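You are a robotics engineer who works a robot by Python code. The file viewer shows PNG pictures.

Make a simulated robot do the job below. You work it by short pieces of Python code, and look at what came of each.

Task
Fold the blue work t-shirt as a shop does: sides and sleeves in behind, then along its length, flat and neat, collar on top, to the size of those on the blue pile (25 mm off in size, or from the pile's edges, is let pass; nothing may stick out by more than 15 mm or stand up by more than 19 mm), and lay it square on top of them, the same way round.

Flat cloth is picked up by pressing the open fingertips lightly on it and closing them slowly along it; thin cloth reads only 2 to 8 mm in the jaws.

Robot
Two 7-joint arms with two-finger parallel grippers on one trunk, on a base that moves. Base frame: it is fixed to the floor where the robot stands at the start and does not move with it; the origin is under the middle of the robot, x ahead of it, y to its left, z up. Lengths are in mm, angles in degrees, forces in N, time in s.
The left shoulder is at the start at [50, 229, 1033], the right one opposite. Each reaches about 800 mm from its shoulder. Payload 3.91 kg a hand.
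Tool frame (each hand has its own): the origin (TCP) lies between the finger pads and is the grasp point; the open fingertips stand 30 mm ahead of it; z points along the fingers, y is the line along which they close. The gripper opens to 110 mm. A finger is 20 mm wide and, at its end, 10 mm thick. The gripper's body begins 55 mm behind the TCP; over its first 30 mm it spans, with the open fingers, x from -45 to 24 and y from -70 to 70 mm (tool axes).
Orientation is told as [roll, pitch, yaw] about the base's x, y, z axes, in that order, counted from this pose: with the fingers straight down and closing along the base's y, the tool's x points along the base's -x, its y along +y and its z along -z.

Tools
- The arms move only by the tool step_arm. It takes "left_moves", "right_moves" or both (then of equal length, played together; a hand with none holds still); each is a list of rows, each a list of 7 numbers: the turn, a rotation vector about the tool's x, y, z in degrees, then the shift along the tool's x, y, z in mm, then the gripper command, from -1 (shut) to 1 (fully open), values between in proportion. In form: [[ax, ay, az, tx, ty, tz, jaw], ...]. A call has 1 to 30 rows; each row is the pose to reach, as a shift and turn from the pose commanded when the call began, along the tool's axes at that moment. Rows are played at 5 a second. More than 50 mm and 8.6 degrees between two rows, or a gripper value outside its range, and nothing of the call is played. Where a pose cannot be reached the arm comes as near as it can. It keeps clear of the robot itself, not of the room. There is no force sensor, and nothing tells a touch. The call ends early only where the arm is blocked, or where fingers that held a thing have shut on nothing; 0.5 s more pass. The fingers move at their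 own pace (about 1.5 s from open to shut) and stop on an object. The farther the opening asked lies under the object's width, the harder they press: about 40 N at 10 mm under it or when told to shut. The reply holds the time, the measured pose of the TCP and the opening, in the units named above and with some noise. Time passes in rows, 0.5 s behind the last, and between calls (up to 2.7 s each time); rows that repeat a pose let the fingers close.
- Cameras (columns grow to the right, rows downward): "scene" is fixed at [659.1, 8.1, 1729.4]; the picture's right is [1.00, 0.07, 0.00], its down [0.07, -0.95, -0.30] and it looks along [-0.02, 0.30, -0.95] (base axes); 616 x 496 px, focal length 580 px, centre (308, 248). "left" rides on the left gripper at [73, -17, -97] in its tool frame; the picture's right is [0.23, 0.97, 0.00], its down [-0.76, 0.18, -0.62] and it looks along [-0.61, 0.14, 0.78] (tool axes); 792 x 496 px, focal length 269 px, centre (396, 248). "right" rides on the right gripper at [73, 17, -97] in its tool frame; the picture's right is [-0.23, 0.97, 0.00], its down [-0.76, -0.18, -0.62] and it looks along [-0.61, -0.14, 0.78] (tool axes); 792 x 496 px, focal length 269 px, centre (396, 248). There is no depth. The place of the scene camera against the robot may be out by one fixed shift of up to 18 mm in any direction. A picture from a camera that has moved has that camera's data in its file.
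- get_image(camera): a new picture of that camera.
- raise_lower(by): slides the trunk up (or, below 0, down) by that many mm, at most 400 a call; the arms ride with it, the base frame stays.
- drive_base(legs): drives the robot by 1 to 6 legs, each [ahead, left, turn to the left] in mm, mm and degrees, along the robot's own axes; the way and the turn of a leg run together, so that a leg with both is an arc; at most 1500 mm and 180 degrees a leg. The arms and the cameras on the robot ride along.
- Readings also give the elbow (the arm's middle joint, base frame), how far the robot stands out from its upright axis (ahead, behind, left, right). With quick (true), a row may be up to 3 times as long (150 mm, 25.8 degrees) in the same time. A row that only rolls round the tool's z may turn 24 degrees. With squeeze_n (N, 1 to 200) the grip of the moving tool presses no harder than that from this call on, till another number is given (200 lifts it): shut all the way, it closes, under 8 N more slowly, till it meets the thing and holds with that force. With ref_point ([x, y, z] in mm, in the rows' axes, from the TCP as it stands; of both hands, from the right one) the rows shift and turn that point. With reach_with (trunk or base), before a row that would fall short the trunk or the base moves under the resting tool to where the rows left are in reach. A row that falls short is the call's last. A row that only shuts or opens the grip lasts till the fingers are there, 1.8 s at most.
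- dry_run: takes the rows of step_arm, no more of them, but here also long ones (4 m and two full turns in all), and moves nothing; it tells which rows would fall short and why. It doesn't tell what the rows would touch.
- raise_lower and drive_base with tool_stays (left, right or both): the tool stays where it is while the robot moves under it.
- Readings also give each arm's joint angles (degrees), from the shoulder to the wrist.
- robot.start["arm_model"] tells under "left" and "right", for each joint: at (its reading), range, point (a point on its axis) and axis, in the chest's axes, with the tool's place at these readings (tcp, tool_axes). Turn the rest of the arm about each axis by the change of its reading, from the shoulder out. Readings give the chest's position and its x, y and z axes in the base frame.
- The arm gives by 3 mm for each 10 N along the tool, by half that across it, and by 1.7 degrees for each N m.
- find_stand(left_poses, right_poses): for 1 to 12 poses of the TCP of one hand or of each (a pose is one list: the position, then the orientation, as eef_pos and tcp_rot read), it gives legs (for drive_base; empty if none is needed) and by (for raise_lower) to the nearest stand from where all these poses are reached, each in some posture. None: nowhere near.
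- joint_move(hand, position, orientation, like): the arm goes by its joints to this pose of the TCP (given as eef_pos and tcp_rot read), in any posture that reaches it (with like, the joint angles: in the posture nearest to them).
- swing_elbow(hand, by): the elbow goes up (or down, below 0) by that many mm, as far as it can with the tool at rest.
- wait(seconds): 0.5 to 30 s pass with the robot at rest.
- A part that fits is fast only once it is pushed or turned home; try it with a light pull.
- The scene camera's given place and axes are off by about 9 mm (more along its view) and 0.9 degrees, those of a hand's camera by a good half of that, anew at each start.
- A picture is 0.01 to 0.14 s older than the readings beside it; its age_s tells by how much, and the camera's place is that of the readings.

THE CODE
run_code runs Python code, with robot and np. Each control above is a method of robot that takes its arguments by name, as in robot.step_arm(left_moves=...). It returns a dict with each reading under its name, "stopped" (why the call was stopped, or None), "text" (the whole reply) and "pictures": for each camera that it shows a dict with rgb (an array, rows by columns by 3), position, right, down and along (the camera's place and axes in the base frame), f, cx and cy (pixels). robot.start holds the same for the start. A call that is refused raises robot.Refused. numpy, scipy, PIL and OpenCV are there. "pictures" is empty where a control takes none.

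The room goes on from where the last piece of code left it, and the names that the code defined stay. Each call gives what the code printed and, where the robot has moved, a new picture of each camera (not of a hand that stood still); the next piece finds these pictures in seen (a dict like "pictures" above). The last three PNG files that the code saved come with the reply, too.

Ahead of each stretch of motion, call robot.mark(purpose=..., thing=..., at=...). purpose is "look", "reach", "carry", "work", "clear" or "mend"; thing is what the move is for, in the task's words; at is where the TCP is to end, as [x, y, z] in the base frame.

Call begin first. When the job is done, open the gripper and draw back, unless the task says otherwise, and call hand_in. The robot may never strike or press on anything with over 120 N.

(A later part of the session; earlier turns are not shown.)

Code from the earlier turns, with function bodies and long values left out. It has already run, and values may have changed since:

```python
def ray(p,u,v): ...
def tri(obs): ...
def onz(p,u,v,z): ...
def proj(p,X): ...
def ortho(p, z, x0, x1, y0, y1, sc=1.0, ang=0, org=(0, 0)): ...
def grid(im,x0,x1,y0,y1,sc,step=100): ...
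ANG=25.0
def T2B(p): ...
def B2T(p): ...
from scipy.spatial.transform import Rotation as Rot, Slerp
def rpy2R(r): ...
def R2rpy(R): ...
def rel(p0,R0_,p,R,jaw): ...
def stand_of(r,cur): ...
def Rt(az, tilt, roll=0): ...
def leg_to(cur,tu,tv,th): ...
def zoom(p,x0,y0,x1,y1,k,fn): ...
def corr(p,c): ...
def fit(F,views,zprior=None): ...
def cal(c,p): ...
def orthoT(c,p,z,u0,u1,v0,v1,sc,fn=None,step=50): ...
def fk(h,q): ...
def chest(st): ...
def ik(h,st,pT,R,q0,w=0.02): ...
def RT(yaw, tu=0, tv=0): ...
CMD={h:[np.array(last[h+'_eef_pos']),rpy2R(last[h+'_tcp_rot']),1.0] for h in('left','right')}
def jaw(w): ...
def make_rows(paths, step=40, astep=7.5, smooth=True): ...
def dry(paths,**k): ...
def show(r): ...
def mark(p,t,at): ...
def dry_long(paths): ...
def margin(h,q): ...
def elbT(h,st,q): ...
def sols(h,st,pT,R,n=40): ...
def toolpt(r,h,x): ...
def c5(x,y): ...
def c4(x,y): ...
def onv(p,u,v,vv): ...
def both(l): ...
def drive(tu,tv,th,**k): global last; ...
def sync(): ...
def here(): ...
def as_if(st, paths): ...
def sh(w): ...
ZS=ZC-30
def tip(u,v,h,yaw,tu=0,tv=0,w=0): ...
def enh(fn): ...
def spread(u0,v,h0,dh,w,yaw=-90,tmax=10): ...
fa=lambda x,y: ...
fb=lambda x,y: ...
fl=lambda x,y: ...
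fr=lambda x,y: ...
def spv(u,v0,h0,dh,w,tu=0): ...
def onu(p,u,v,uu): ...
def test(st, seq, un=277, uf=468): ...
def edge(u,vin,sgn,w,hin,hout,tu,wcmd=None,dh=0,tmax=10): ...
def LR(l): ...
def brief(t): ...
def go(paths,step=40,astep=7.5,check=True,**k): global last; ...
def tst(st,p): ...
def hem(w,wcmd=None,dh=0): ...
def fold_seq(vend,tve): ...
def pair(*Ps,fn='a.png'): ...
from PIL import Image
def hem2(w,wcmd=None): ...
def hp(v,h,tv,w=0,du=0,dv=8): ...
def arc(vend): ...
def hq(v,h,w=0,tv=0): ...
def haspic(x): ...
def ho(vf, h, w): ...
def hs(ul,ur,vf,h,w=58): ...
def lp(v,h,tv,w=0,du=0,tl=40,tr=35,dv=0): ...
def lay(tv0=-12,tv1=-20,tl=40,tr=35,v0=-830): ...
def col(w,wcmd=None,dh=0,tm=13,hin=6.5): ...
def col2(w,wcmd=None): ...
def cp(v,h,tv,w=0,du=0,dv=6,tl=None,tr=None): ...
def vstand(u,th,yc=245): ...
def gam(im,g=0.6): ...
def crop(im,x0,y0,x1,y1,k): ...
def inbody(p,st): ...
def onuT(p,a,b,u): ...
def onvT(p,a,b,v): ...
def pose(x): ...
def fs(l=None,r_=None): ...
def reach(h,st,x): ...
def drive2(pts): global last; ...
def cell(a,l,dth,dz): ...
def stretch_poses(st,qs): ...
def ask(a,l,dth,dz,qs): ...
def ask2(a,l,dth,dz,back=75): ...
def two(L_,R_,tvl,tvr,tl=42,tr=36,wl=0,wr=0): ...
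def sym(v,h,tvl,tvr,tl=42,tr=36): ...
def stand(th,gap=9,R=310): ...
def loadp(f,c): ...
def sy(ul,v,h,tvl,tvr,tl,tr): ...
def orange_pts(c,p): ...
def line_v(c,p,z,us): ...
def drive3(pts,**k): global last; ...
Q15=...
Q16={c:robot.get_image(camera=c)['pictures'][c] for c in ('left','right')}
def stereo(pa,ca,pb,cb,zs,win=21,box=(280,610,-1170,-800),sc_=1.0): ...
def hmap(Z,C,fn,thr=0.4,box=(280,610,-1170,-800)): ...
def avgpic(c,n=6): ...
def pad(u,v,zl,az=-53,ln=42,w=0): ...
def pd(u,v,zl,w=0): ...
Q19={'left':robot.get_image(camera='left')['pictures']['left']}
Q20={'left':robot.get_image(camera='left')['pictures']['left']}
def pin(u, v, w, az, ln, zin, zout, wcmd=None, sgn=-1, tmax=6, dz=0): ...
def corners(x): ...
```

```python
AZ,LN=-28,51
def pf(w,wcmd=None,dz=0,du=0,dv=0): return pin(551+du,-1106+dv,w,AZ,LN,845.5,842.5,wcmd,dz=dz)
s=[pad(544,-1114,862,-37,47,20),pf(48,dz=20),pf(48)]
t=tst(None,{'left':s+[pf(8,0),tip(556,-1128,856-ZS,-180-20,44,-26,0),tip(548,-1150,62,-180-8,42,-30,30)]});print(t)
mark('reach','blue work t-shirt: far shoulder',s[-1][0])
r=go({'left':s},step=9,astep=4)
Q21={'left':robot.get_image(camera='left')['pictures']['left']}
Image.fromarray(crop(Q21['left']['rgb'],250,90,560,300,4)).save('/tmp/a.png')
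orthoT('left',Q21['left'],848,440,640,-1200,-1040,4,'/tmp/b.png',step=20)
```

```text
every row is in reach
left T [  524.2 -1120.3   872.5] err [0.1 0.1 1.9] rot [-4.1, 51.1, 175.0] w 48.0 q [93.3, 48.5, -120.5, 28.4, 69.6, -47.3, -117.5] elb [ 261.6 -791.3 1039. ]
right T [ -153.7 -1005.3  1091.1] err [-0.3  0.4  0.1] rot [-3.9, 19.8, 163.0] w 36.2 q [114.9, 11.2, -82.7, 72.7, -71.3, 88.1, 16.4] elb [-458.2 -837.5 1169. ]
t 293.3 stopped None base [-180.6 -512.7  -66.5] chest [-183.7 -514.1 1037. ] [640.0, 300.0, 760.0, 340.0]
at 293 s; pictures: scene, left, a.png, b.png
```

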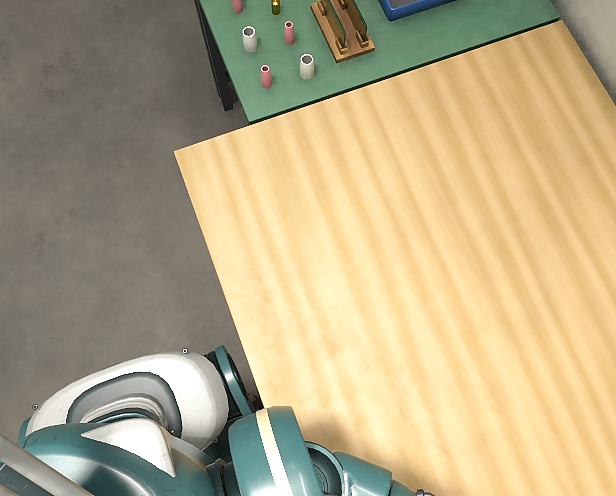

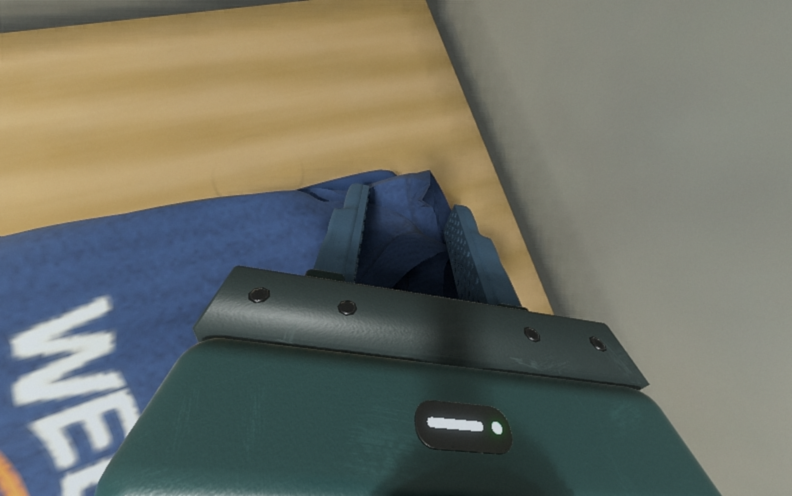

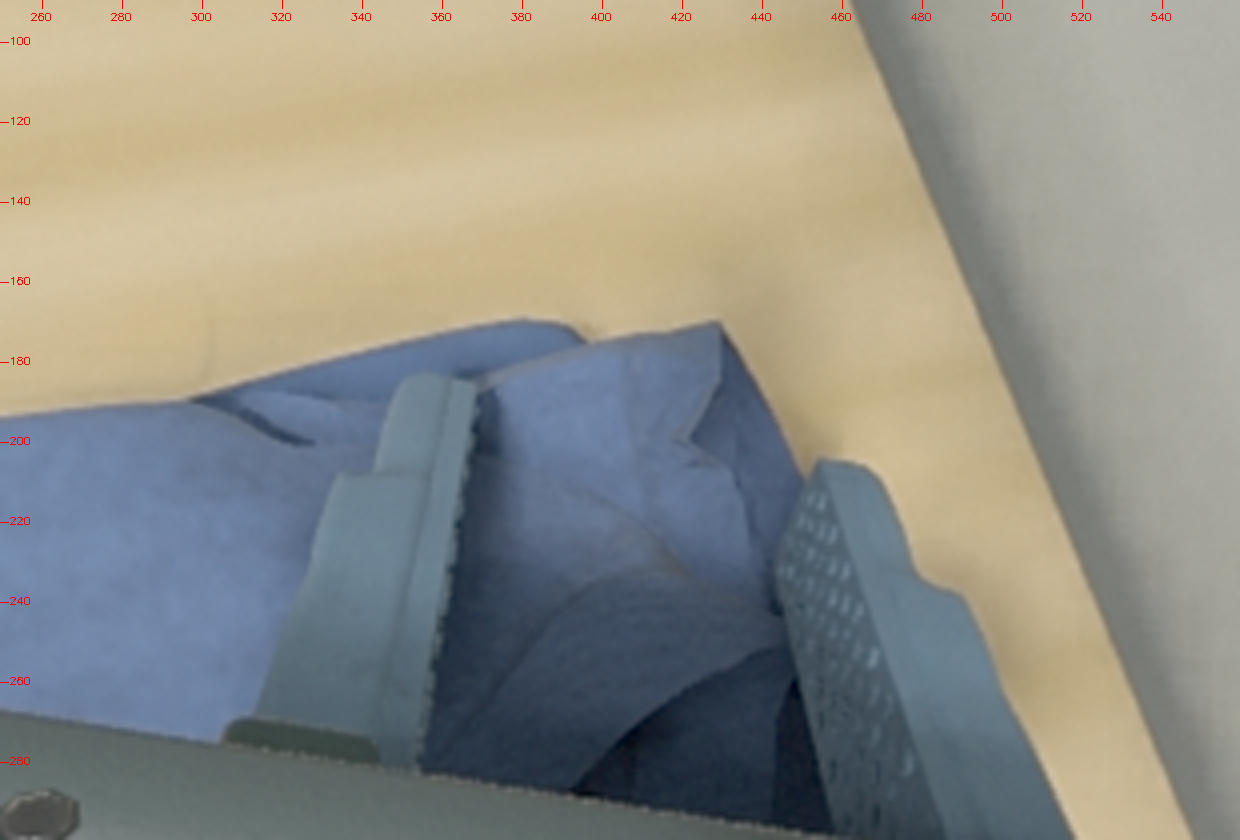

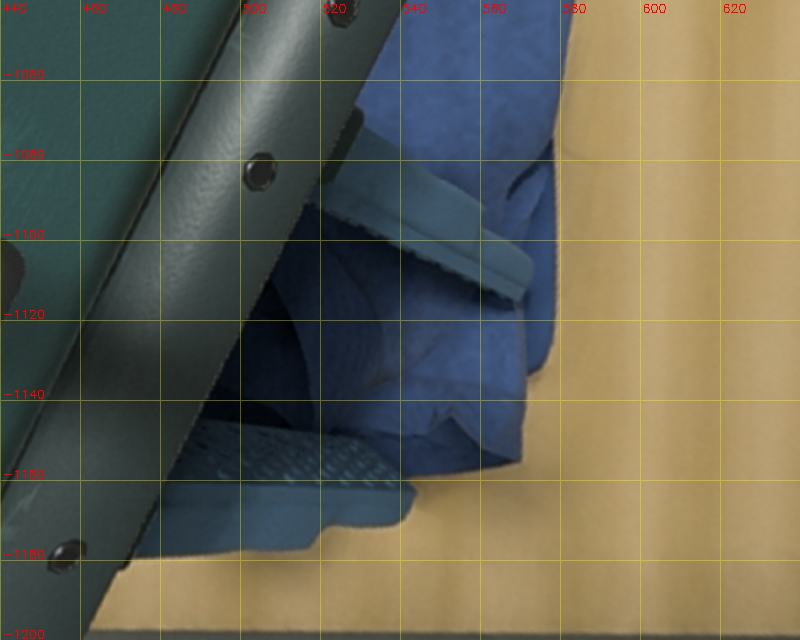

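```python
mark('work','blue work t-shirt: pinch the far shoulder',pf(8,0)[0])
r=go({'left':[pf(w,dz=0.7) for w in (43,38,33,28,24)]})
Q22={'left':robot.get_image(camera='left')['pictures']['left']}
Image.fromarray(crop(Q22['left']['rgb'],250,90,560,300,4)).save('/tmp/a.png')
orthoT('left',Q22['left'],848,440,640,-1200,-1040,4,'/tmp/b.png',step=20)
```

```text
left T [  528.2 -1111.7   872.8] err [-1.1 -1.   1.6] rot [-6.6, 51.0, 173.6] w 24.0 q [94.3, 50.0, -121.2, 31.0, 67.9, -48.8, -116.6] elb [ 267.7 -785.3 1043. ]
right T [ -153.6 -1005.7  1091. ] err [-0.2 -0.   0. ] rot [-3.9, 19.8, 163.0] w 36.2 q [115.0, 11.2, -82.6, 72.7, -71.3, 88.1, 16.4] elb [-459.  -837.  1168.9]
t 294.7 stopped None base [-180.6 -512.7  -66.5] chest [-183.6 -514.4 1036.9] [630.0, 300.0, 760.0, 340.0]
at 295 s; pictures: scene, left, a.png, b.png
```

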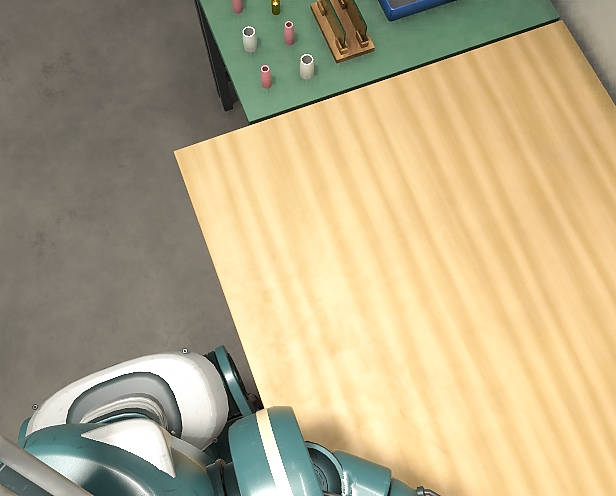

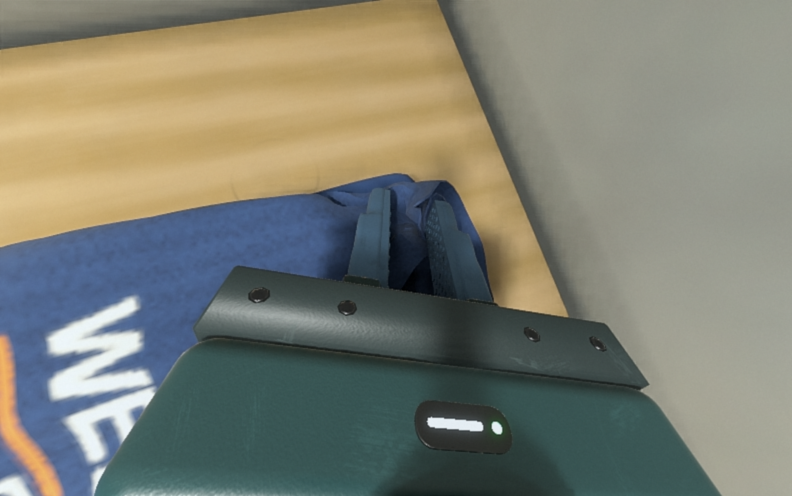

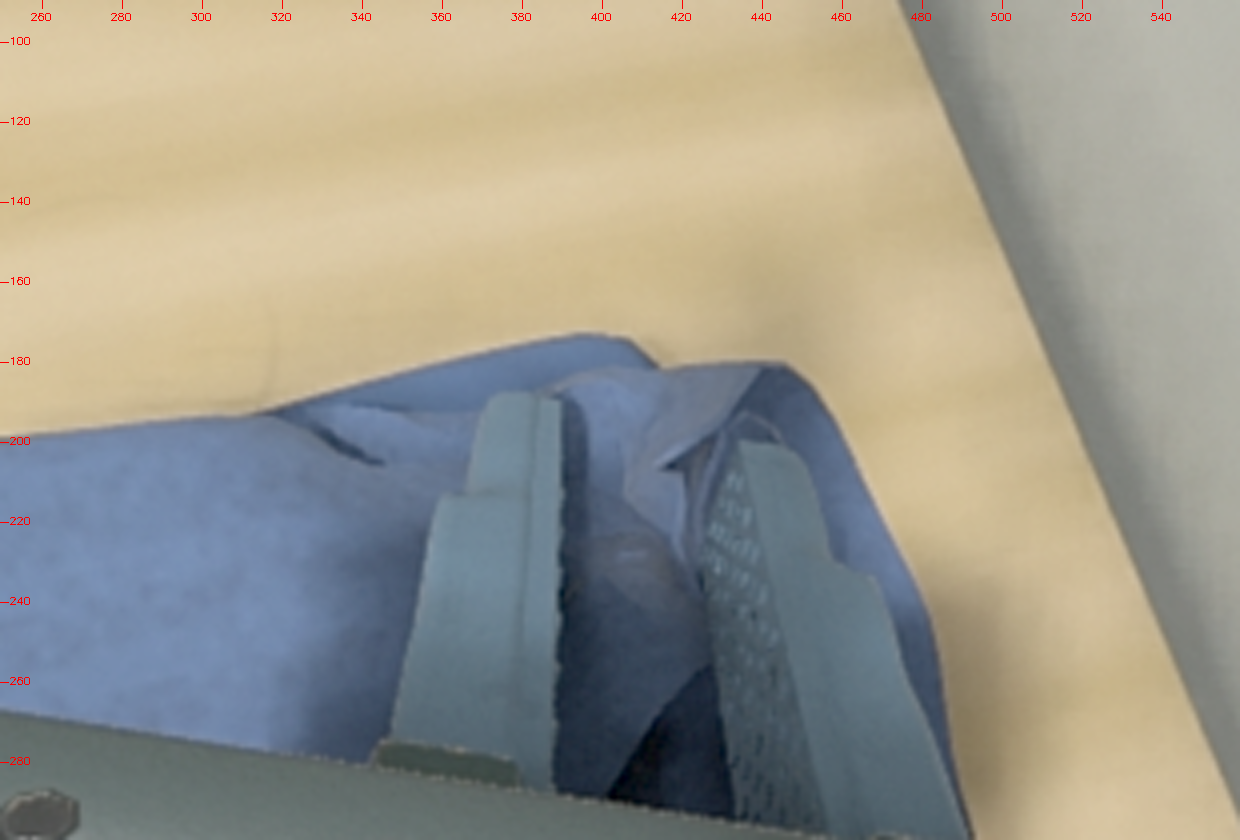

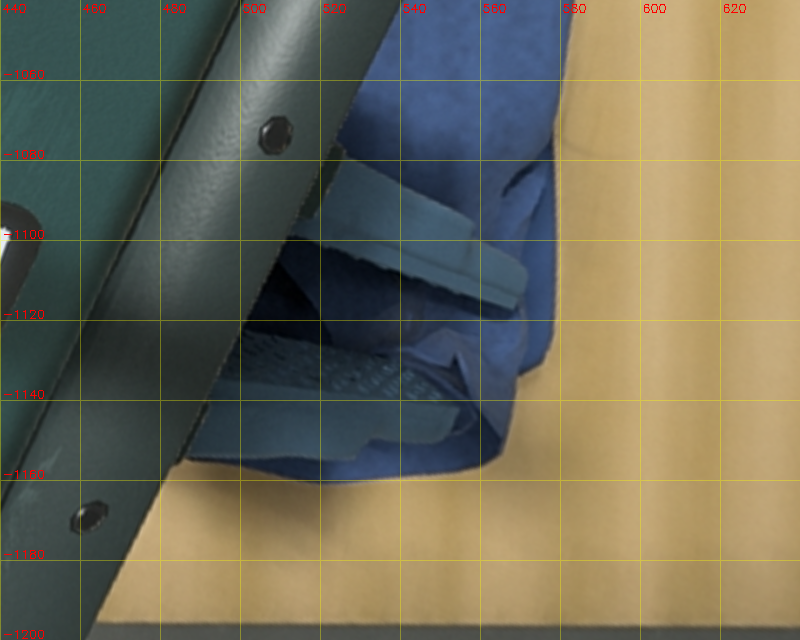

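```python
def pg(w,dv,zin=844.5,zout=844.4,az=-30): return pin(549,-1106+dv,w,az,52,zin,zout)
s=[pin(551,-1106,36,AZ,LN,845.5,843.5),pin(550,-1106,46,-29,51.5,845,844),pg(46,-5),pg(46,-10)]
t=tst(None,{'left':s});print(t)
if 'every' in t:
    mark('work','blue work t-shirt: draw the shoulder over the hem',s[-1][0])
    r=go({'left':s},step=6)
    Q23={'left':robot.get_image(camera='left')['pictures']['left']}
    Image.fromarray(crop(Q23['left']['rgb'],250,90,560,300,4)).save('/tmp/a.png')
    orthoT('left',Q23['left'],848,440,640,-1200,-1040,4,'/tmp/b.png',step=20)
```

```text
every row is in reach
left T [  523.  -1126.1   872.2] err [0.6 1.1 1.4] rot [-0.7, 51.9, 174.7] w 46.2 q [93.5, 50.4, -119.3, 31.1, 68.5, -44.0, -117.3] elb [ 268.4 -783.4 1040. ]
right T [ -153.5 -1005.4  1091.2] err [-0.1  0.3  0.2] rot [-3.9, 19.8, 163.0] w 36.2 q [115.0, 11.2, -82.6, 72.7, -71.3, 88.1, 16.4] elb [-458.5 -837.4 1169. ]
t 296.1 stopped None base [-180.6 -512.7  -66.5] chest [-183.6 -514.2 1036.9] [640.0, 300.0, 760.0, 340.0]
at 296 s; pictures: scene, left, a.png, b.png
```

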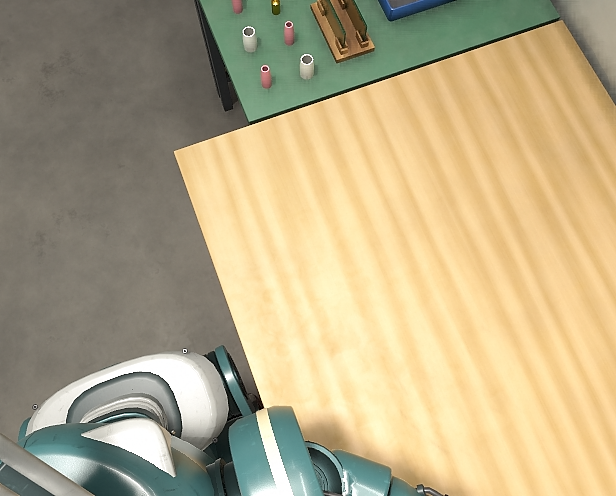

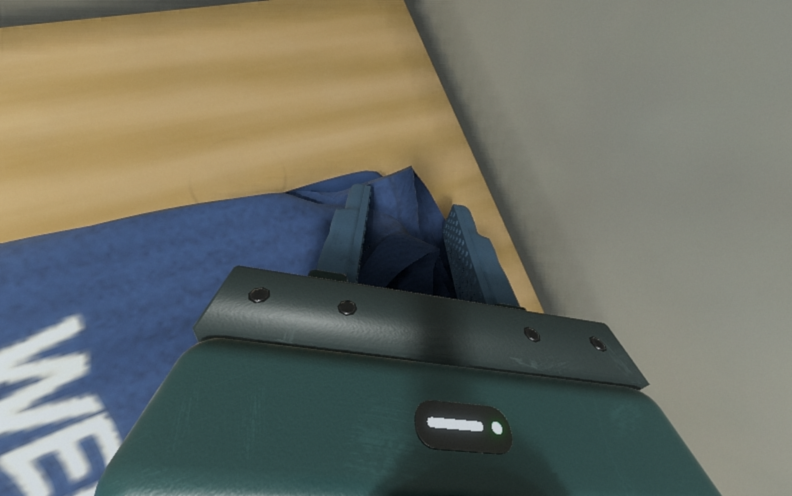

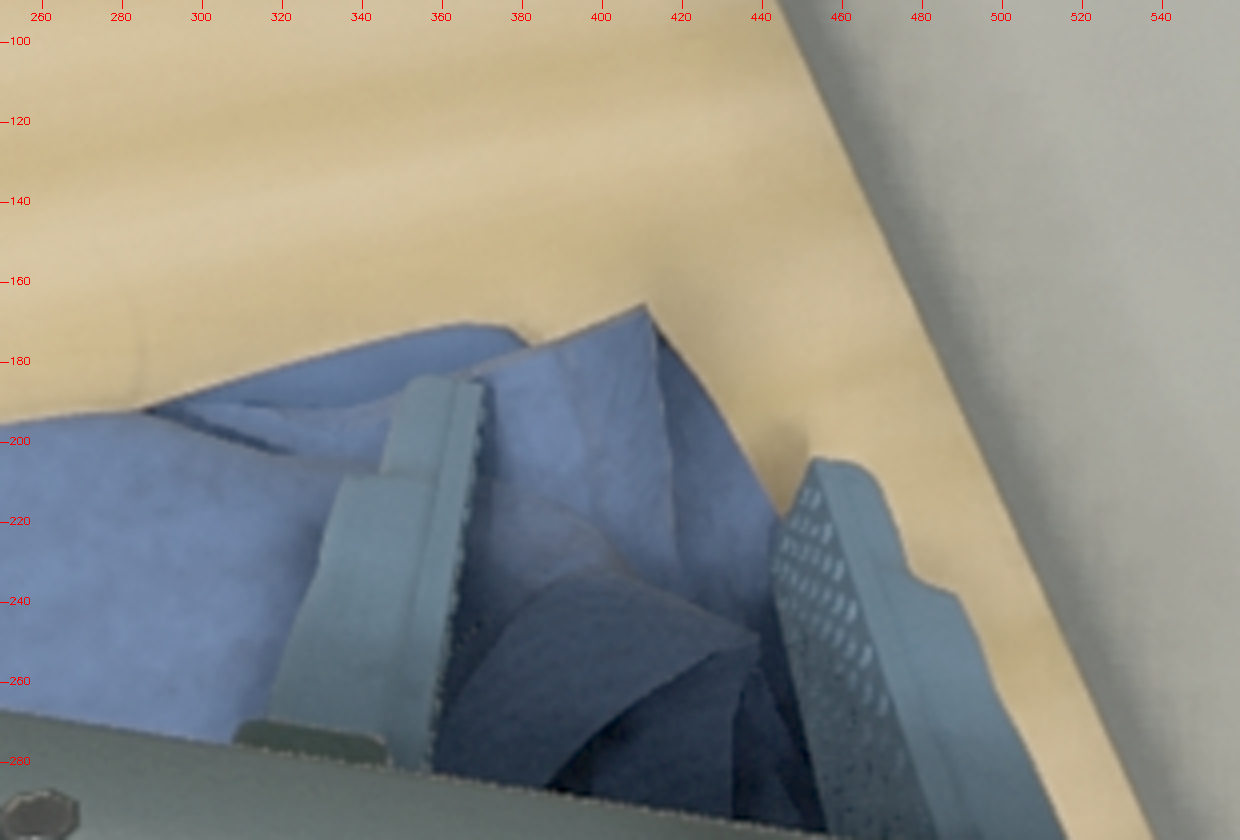

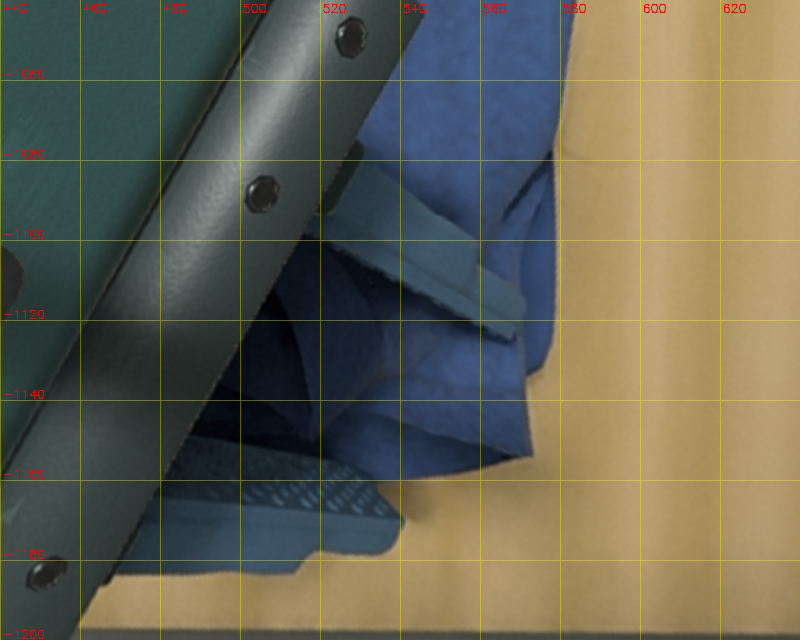

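```python
import inspect
print(CMD)
print(here())
```

```text
{'left': [array([1346.3, -349.3,  870.8]), array([[ 0.6, -0.1,  0.8],
       [-0.1, -1. , -0.1],
       [ 0.8, -0. , -0.6]]), -0.1636363636363637], 'right': [array([ 682.5, -524.7, 1091. ]), array([[ 0.9, -0.3,  0.3],
       [-0.3, -1. , -0. ],
       [ 0.3, -0.1, -0.9]]), -0.34545454545454546]}
(np.float64(-183.60422072207876), np.float64(-514.1801825557245), -91.5, np.float64(1036.9))
at 296 s; pictures: none, as the robot has not moved
```

```python
pl=robot.get_image(camera='left')['pictures']['left'];pr=robot.get_image(camera='right')['pictures']['right']
Image.fromarray(pl['rgb']).resize((1584,992),Image.LANCZOS).save('a.png')
Image.fromarray(pr['rgb']).resize((1584,992),Image.LANCZOS).save('b.png')
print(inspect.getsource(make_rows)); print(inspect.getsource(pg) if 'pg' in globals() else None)
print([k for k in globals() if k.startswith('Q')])
```

```text
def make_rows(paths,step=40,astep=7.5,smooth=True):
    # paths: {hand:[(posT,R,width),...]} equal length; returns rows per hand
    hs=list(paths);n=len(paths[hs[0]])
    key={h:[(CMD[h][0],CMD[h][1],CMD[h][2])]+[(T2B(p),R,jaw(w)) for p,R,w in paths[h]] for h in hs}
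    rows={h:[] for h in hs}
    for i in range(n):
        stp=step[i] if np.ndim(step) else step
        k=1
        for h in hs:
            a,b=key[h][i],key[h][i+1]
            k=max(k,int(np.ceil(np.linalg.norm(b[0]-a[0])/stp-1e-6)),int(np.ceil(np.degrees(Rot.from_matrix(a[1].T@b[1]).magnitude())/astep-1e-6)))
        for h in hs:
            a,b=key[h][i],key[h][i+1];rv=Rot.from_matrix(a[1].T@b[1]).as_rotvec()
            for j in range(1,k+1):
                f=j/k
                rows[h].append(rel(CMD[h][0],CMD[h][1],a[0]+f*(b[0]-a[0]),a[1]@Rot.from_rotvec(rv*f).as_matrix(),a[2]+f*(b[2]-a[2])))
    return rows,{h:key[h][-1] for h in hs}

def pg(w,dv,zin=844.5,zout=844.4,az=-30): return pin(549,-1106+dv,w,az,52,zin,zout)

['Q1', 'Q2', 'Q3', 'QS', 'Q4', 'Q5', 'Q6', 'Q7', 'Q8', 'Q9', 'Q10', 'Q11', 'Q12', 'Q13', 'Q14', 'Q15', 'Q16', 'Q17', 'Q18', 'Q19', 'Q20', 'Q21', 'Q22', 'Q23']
at 296 s; pictures: a.png, b.png
```

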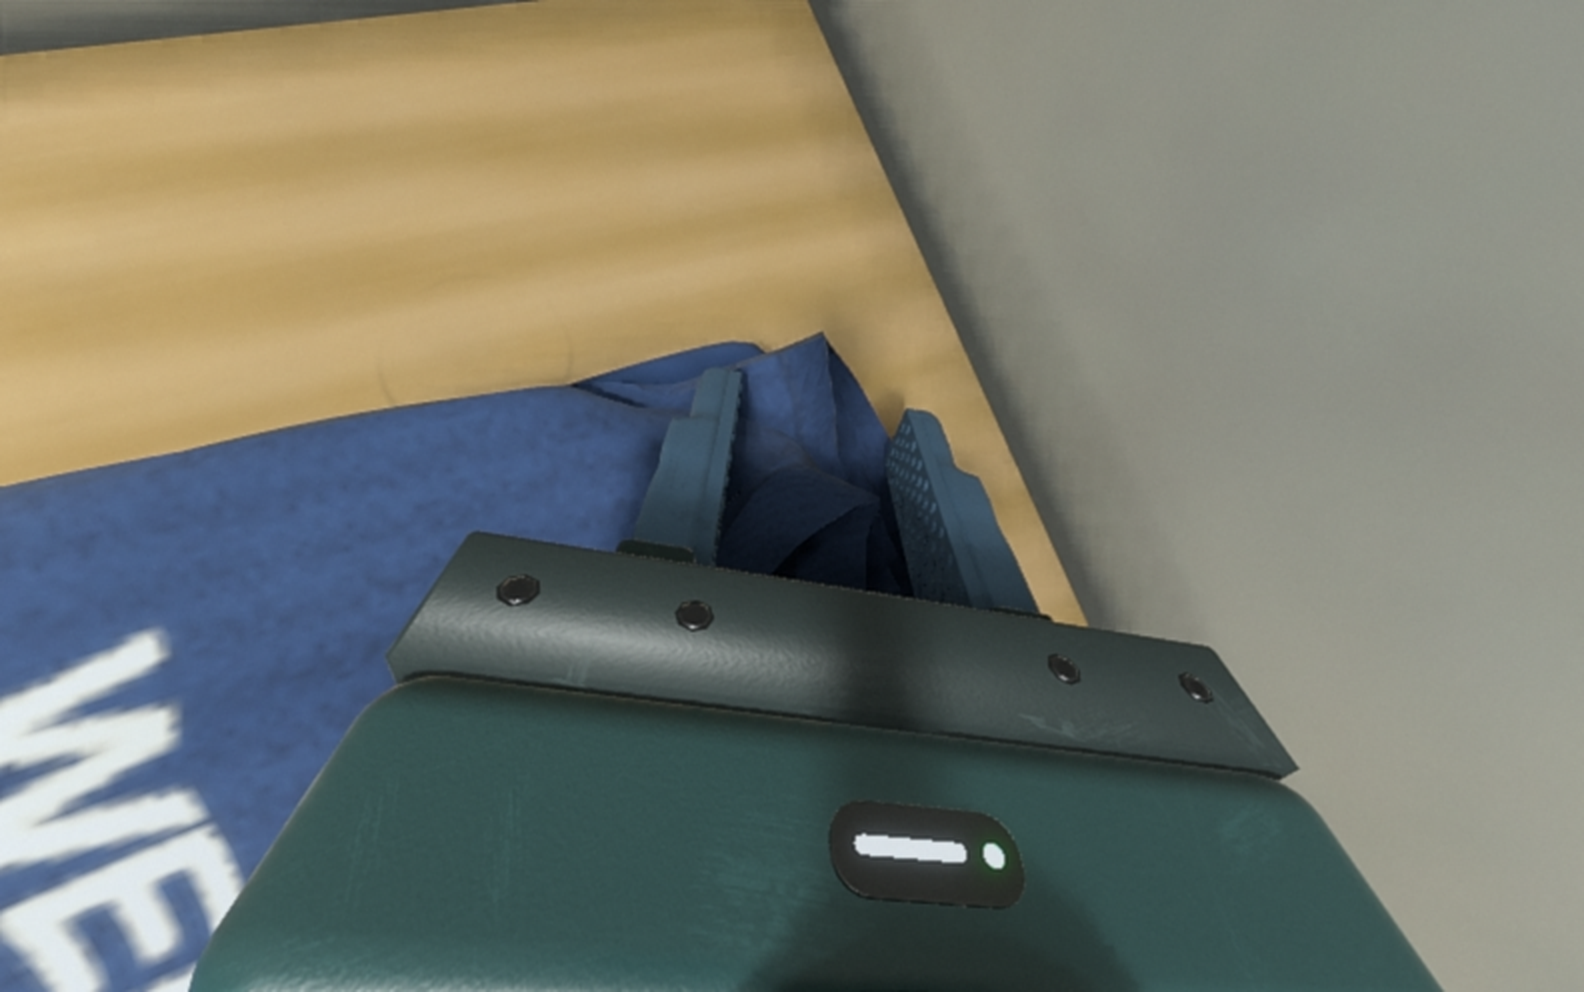

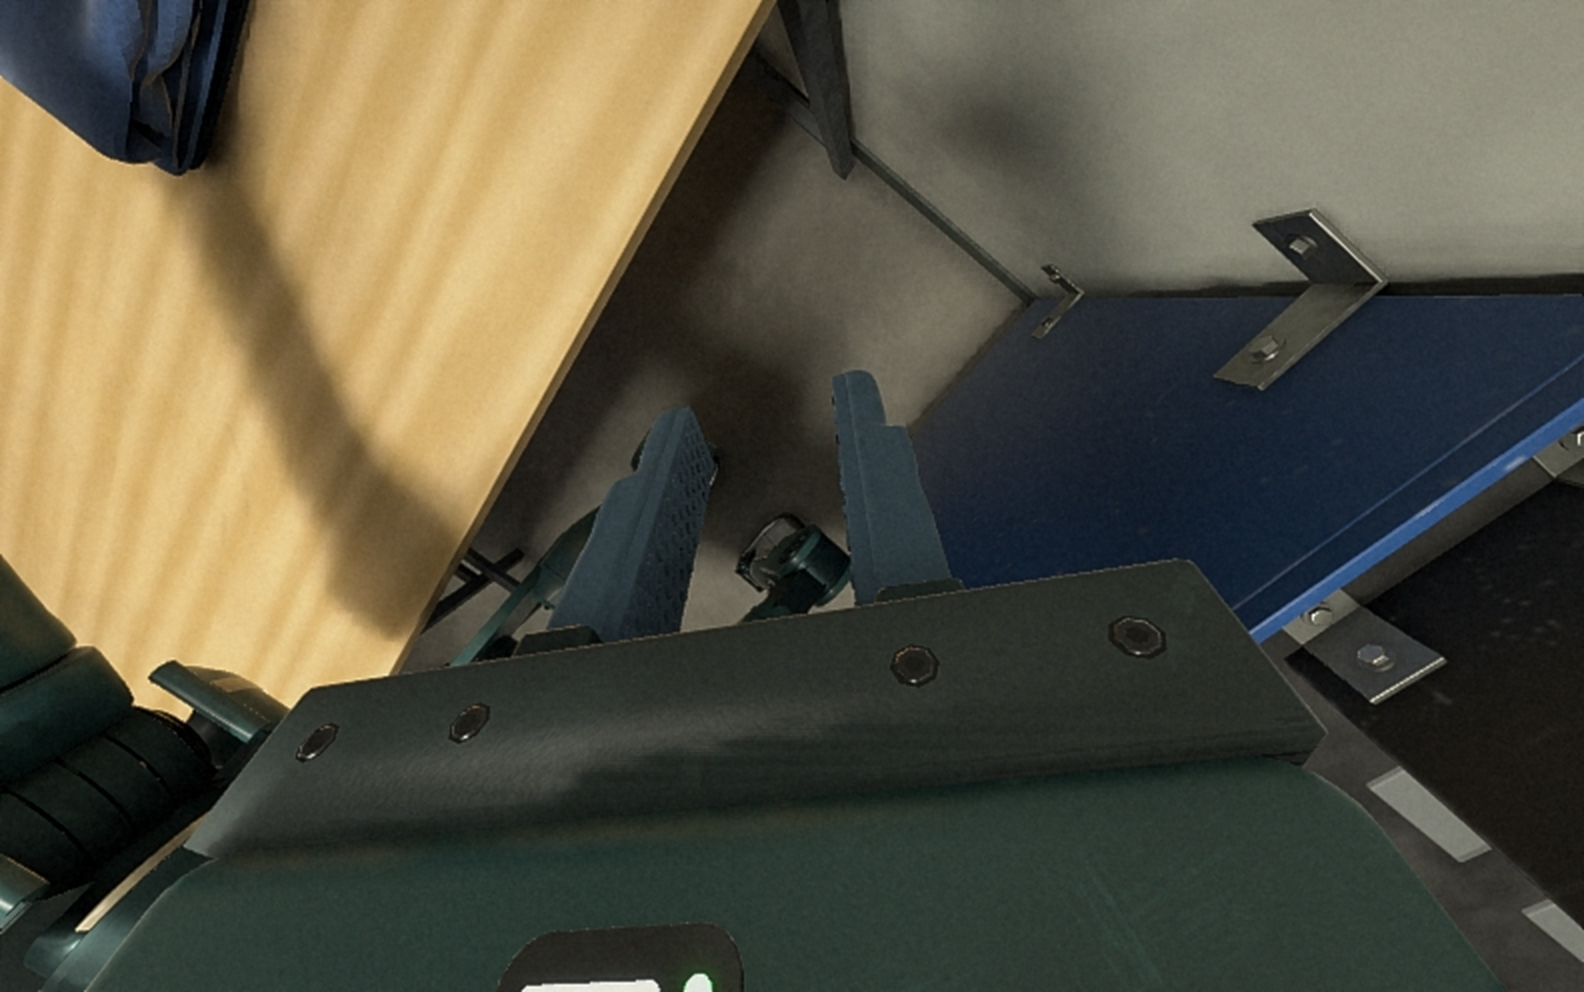

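```python
print(type(Q16), Q16.keys() if isinstance(Q16,dict) else None)
def gp(Q): return Q['left'] if 'left' in Q else Q
Image.fromarray(gp(Q16)['rgb']).resize((1584,992),Image.LANCZOS).save('a.png')
orthoT('left',gp(Q16),852,250,640,-1200,-770,2.5,'b.png',50)
Z,C=stereo(gp(Q15),'left',gp(Q16),'left',np.arange(830,885,1.0),21)
hmap(Z,C,'c.png')
```

```text
<class 'dict'> dict_keys(['left', 'right'])
at 296 s; pictures: a.png, b.png, c.png
```

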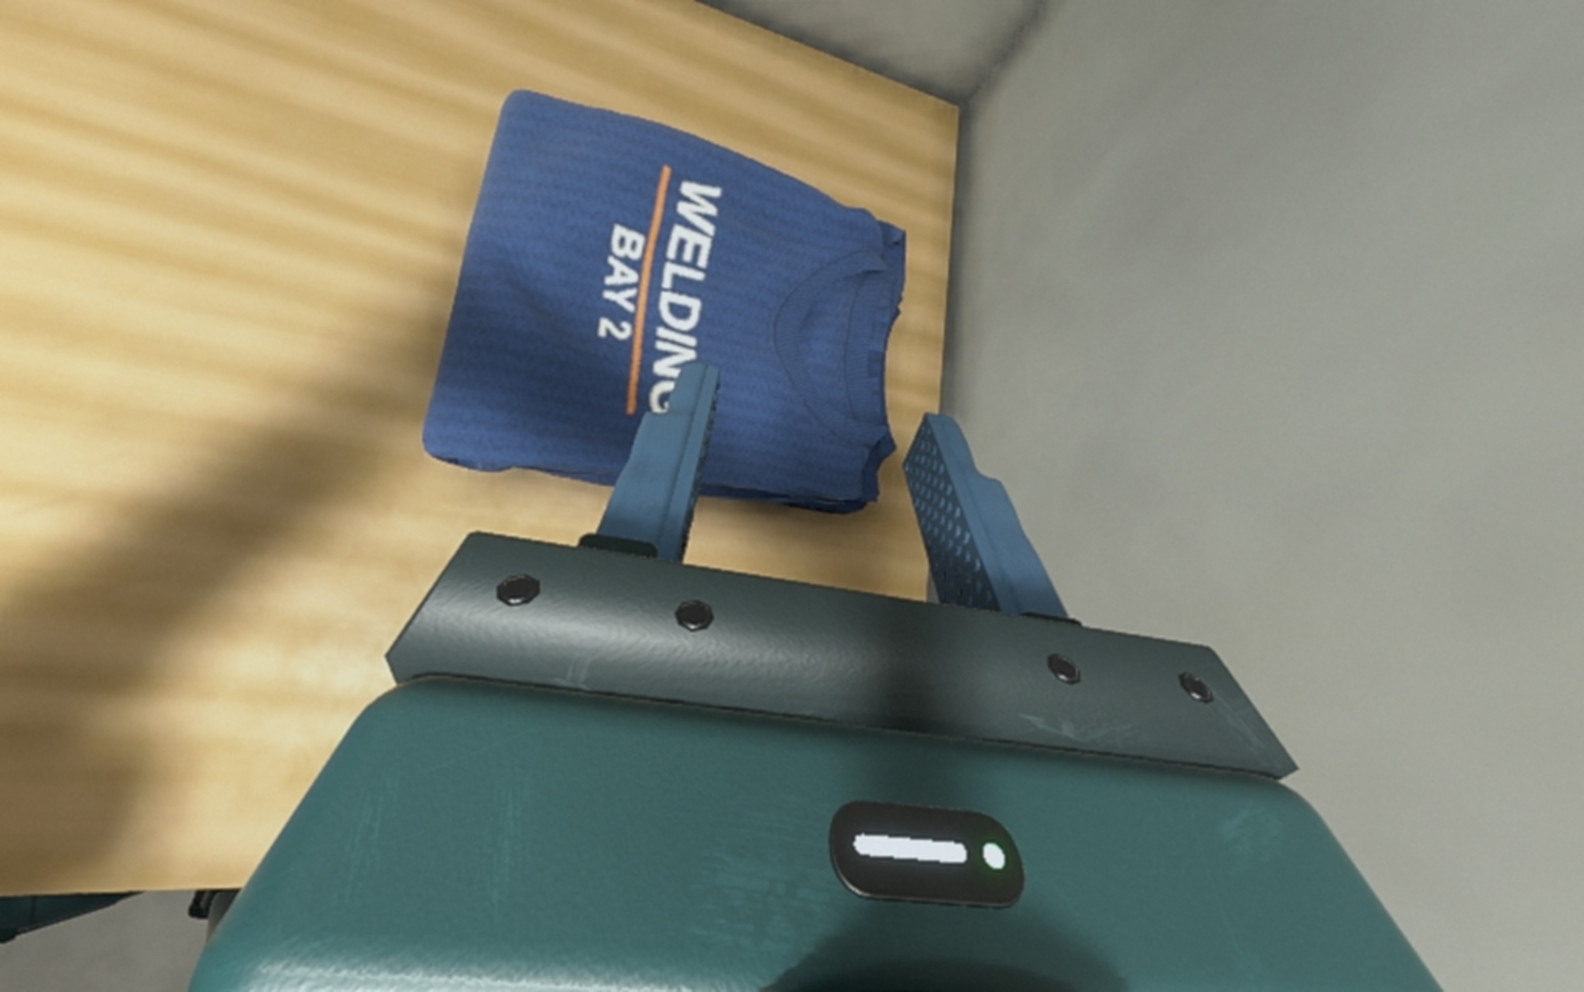

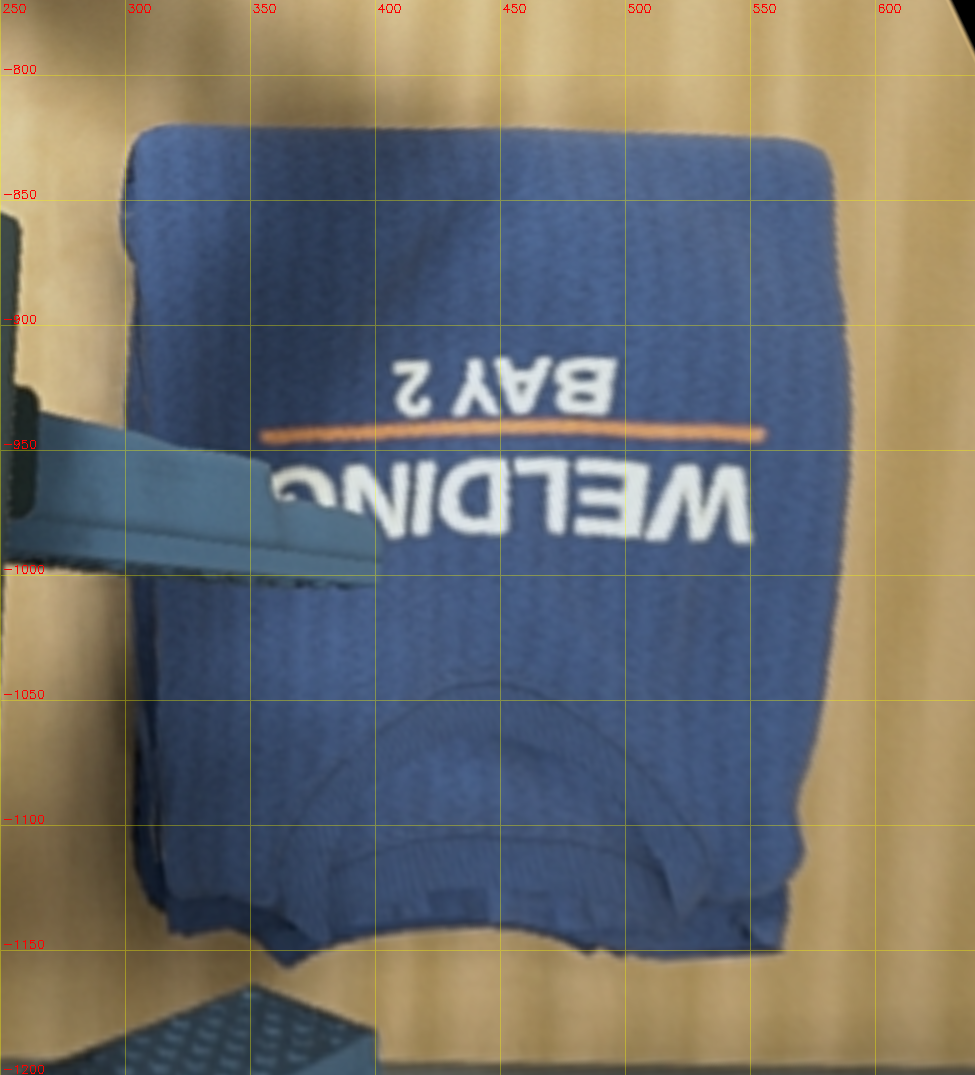

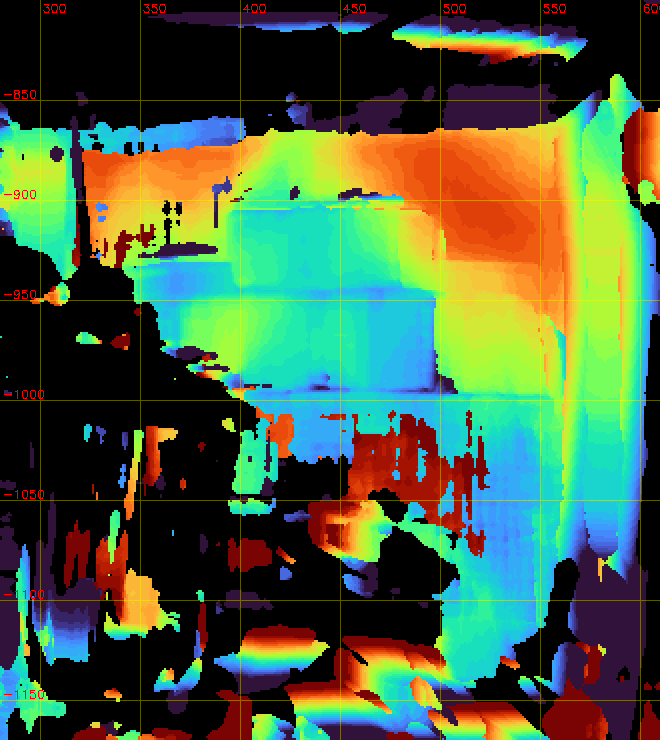

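```python
def pf(w,v=-858,u=535,zin=847,zout=840.7,dz=0,wcmd=None,ln=32): return pin(u,v,w,0,ln,zin,zout,wcmd=wcmd,sgn=1,dz=dz)
up1=pin(541,-1112,46,-29,51,844.5,844.4,dz=35)
up2=pin(505,-1065,48,-22,46,844.5,844.4,dz=110)
for ln in (25,32,40):
    print(ln,tst(None,{'left':[up1,up2,pf(50,dz=50,ln=ln),pf(50,ln=ln),pf(10,v=-843,ln=ln)]}))
print(corners(pf(50)),corners(up1),corners(up2))
```

```text
25 every row is in reach
32 every row is in reach
40 every row is in reach
[[534.0, -858.0, 846.0], [536.0, -808.0, 841.0], [458.0, -895.0, 904.0], [462.0, -756.0, 890.0]] [[519.0, -1152.0, 879.0], [541.0, -1112.0, 879.0], [419.0, -1151.0, 906.0], [487.0, -1028.0, 906.0]] [[487.0, -1110.0, 954.0], [505.0, -1065.0, 954.0], [391.0, -1120.0, 988.0], [443.0, -990.0, 988.0]]
at 296 s; pictures: scene
```

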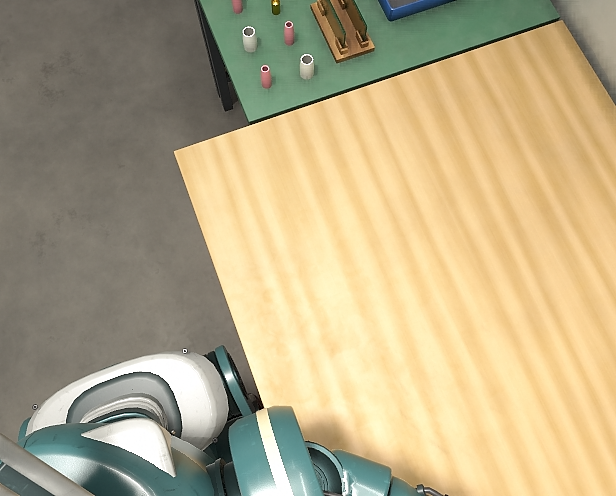

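```python
mark('clear','blue work t-shirt',up2[0])
up1=pin(546,-1117,46,-30,52,844.5,844.4,dz=30)
up2=pin(465,-1050,48,-18,44,844.5,844.4,dz=125)
go({'left':[up1,up2]},step=[30,45])
Q24={'left':robot.get_image(camera='left')['pictures']['left']}
orthoT('left',Q24['left'],845,280,620,-1200,-980,4,'b.png',20)
Image.fromarray(Q24['left']['rgb']).resize((1584,992),Image.LANCZOS).save('a.png')
```

```text
left T [  444.6 -1069.    998.3] err [-0.  -0.4  0.3] rot [-0.3, 44.0, -173.2] w 46.0 q [119.8, 59.1, -120.7, 61.6, 62.9, -80.0, -105.5] elb [ 299.2 -729.5 1114.2]
right T [ -153.3 -1006.   1091.1] err [ 0.1 -0.3  0.1] rot [-3.9, 19.8, 163.0] w 36.2 q [115.0, 11.2, -82.6, 72.5, -71.3, 88.2, 16.3] elb [-458.5 -837.4 1169. ]
t 297.7 stopped None base [-180.6 -512.7  -66.5] chest [-183.2 -514.5 1036.2] [590.0, 300.0, 670.0, 330.0]
at 298 s; pictures: scene, left, b.png, a.png
```

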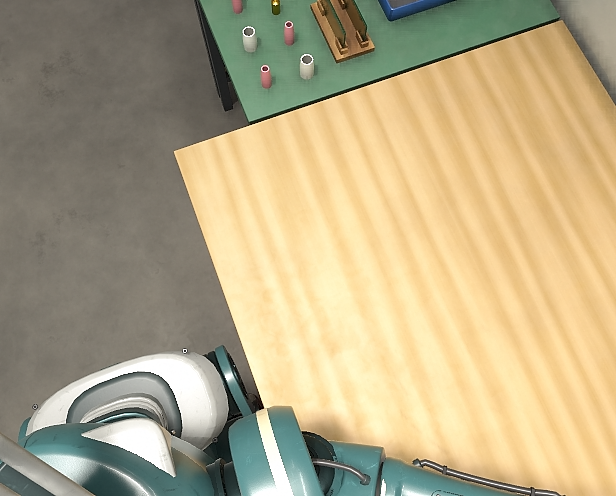

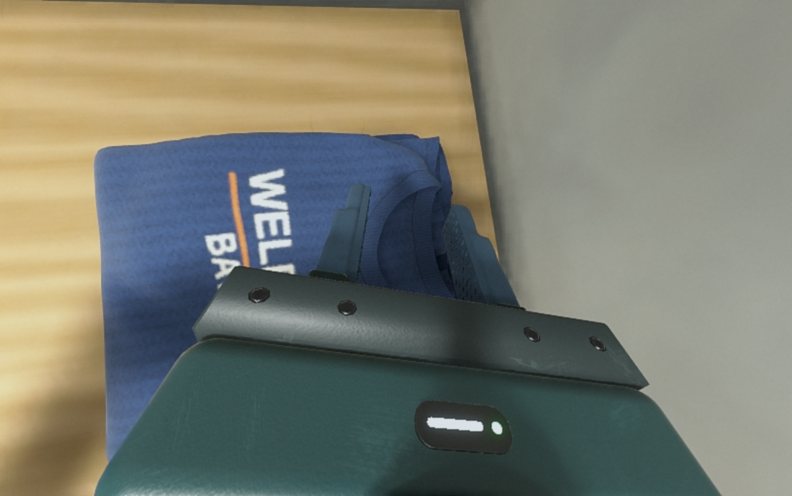

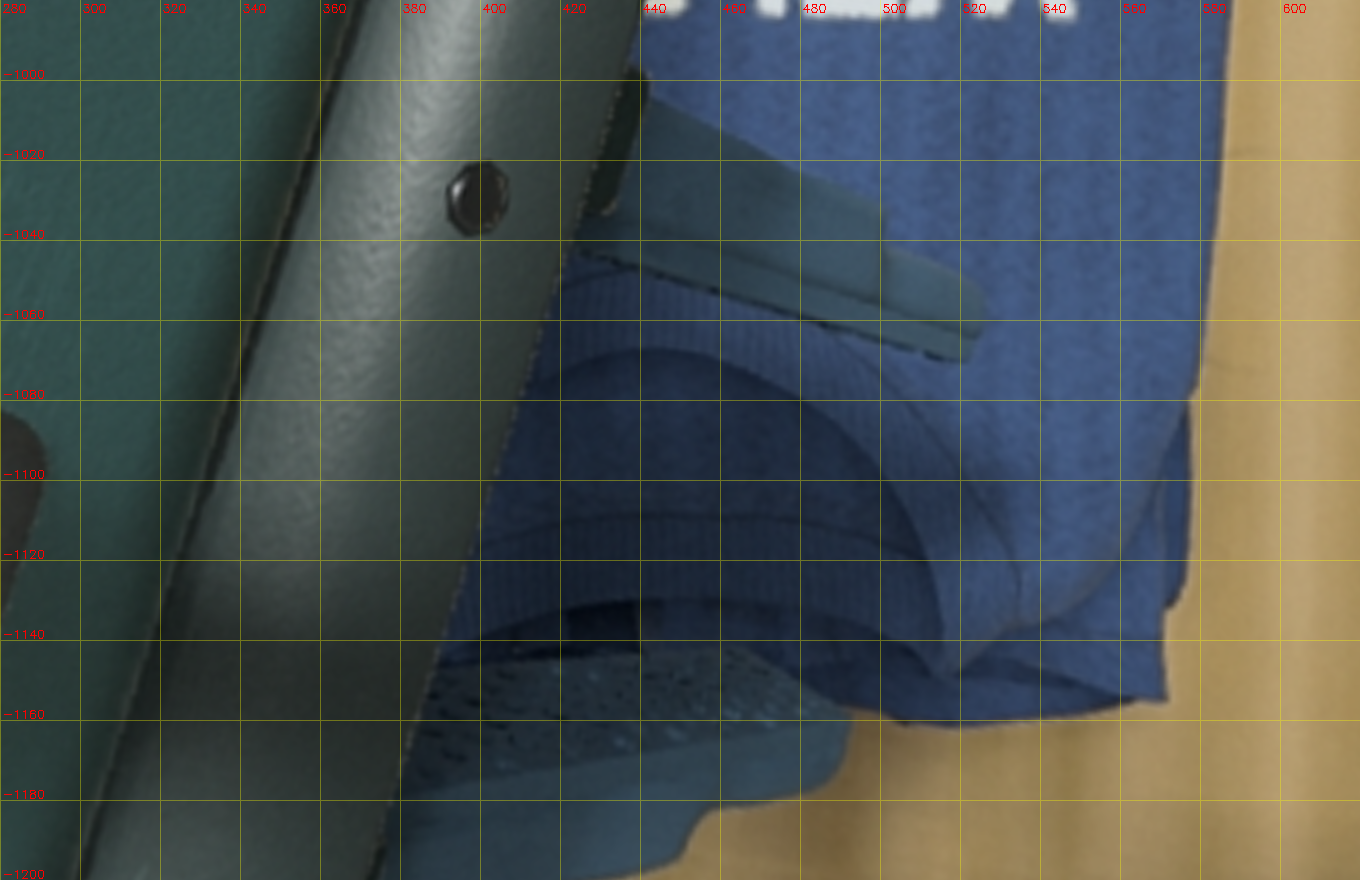

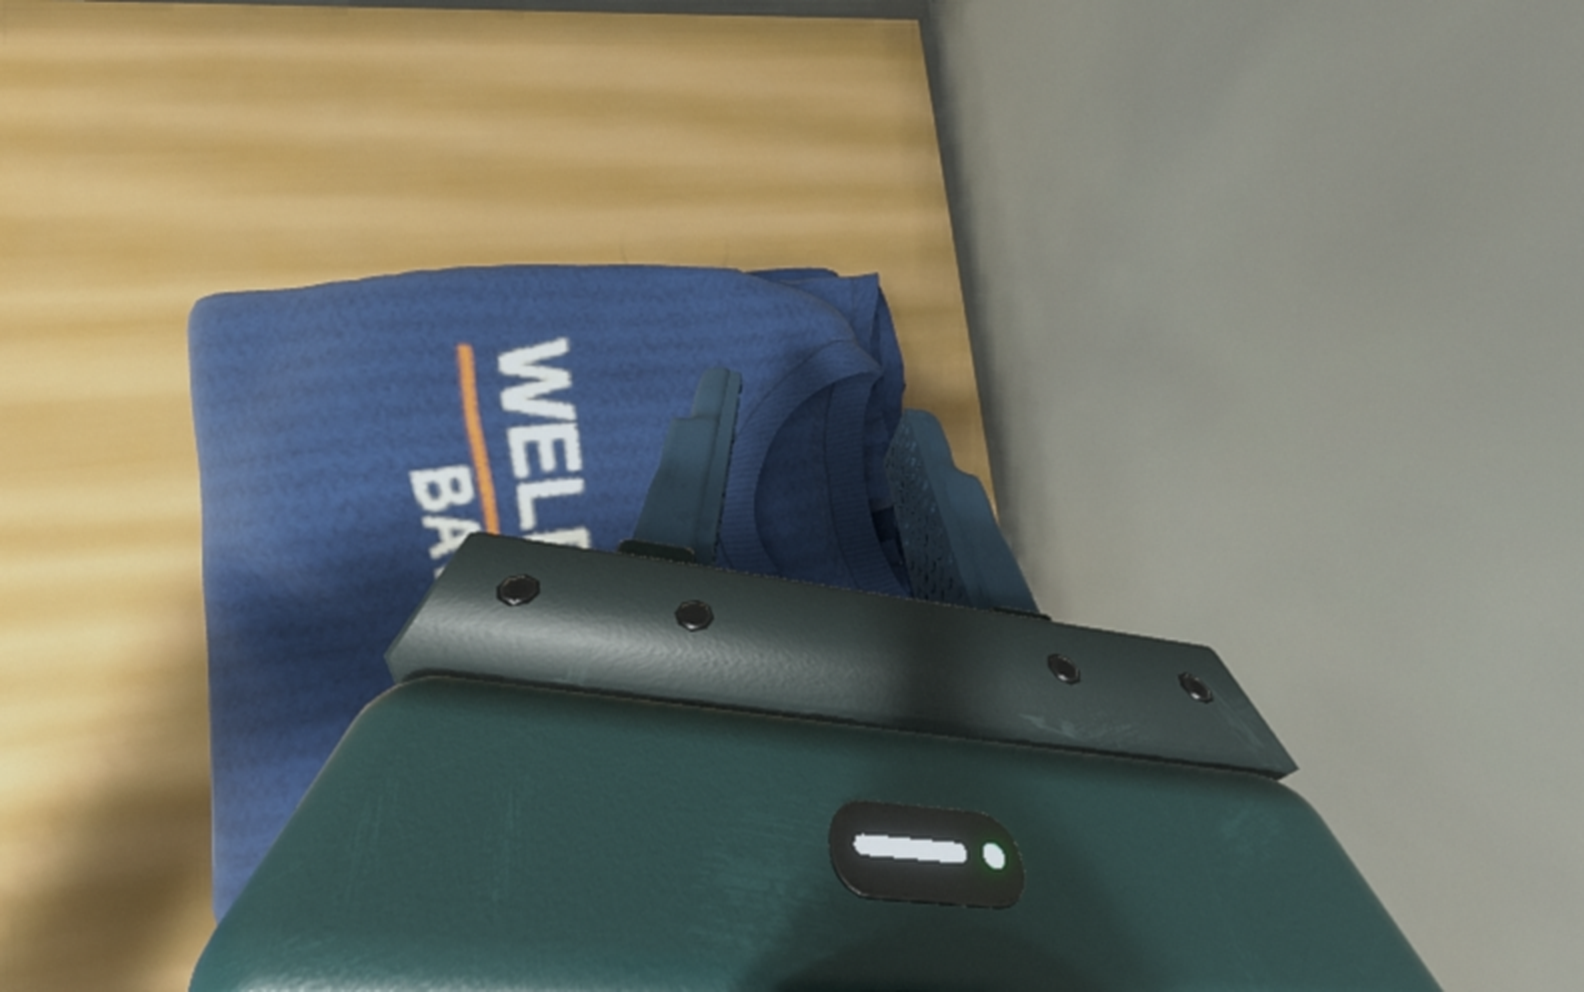

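```python
mark('reach','fold of the blue work t-shirt',pf(50)[0])
go({'left':[pin(515,-885,50,-3,35,847,840.7,sgn=1,dz=80),pf(50,dz=45)]},step=[45,30])
Q25={'left':robot.get_image(camera='left')['pictures']['left']}
orthoT('left',Q25['left'],850,460,640,-930,-770,6,'b.png',20)
Image.fromarray(Q25['left']['rgb']).resize((1584,992),Image.LANCZOS).save('a.png')
```

```text
left T [ 527.8 -829.8  919.5] err [0.2 0.2 0.1] rot [6.9, 32.1, -153.0] w 49.2 q [135.7, 105.2, -115.5, 91.6, 49.1, -94.5, -108.0] elb [ 349.9 -535.6  985. ]
right T [ -153.3 -1005.8  1091. ] err [ 0.  -0.1  0. ] rot [-3.9, 19.8, 163.0] w 36.2 q [115.0, 11.2, -82.6, 72.6, -71.3, 88.2, 16.4] elb [-458.5 -837.4 1169. ]
t 299.7 stopped None base [-180.6 -512.7  -66.5] chest [-183.2 -514.3 1036.6] [560.0, 300.0, 740.0, 340.0]
at 300 s; pictures: scene, left, b.png, a.png
```

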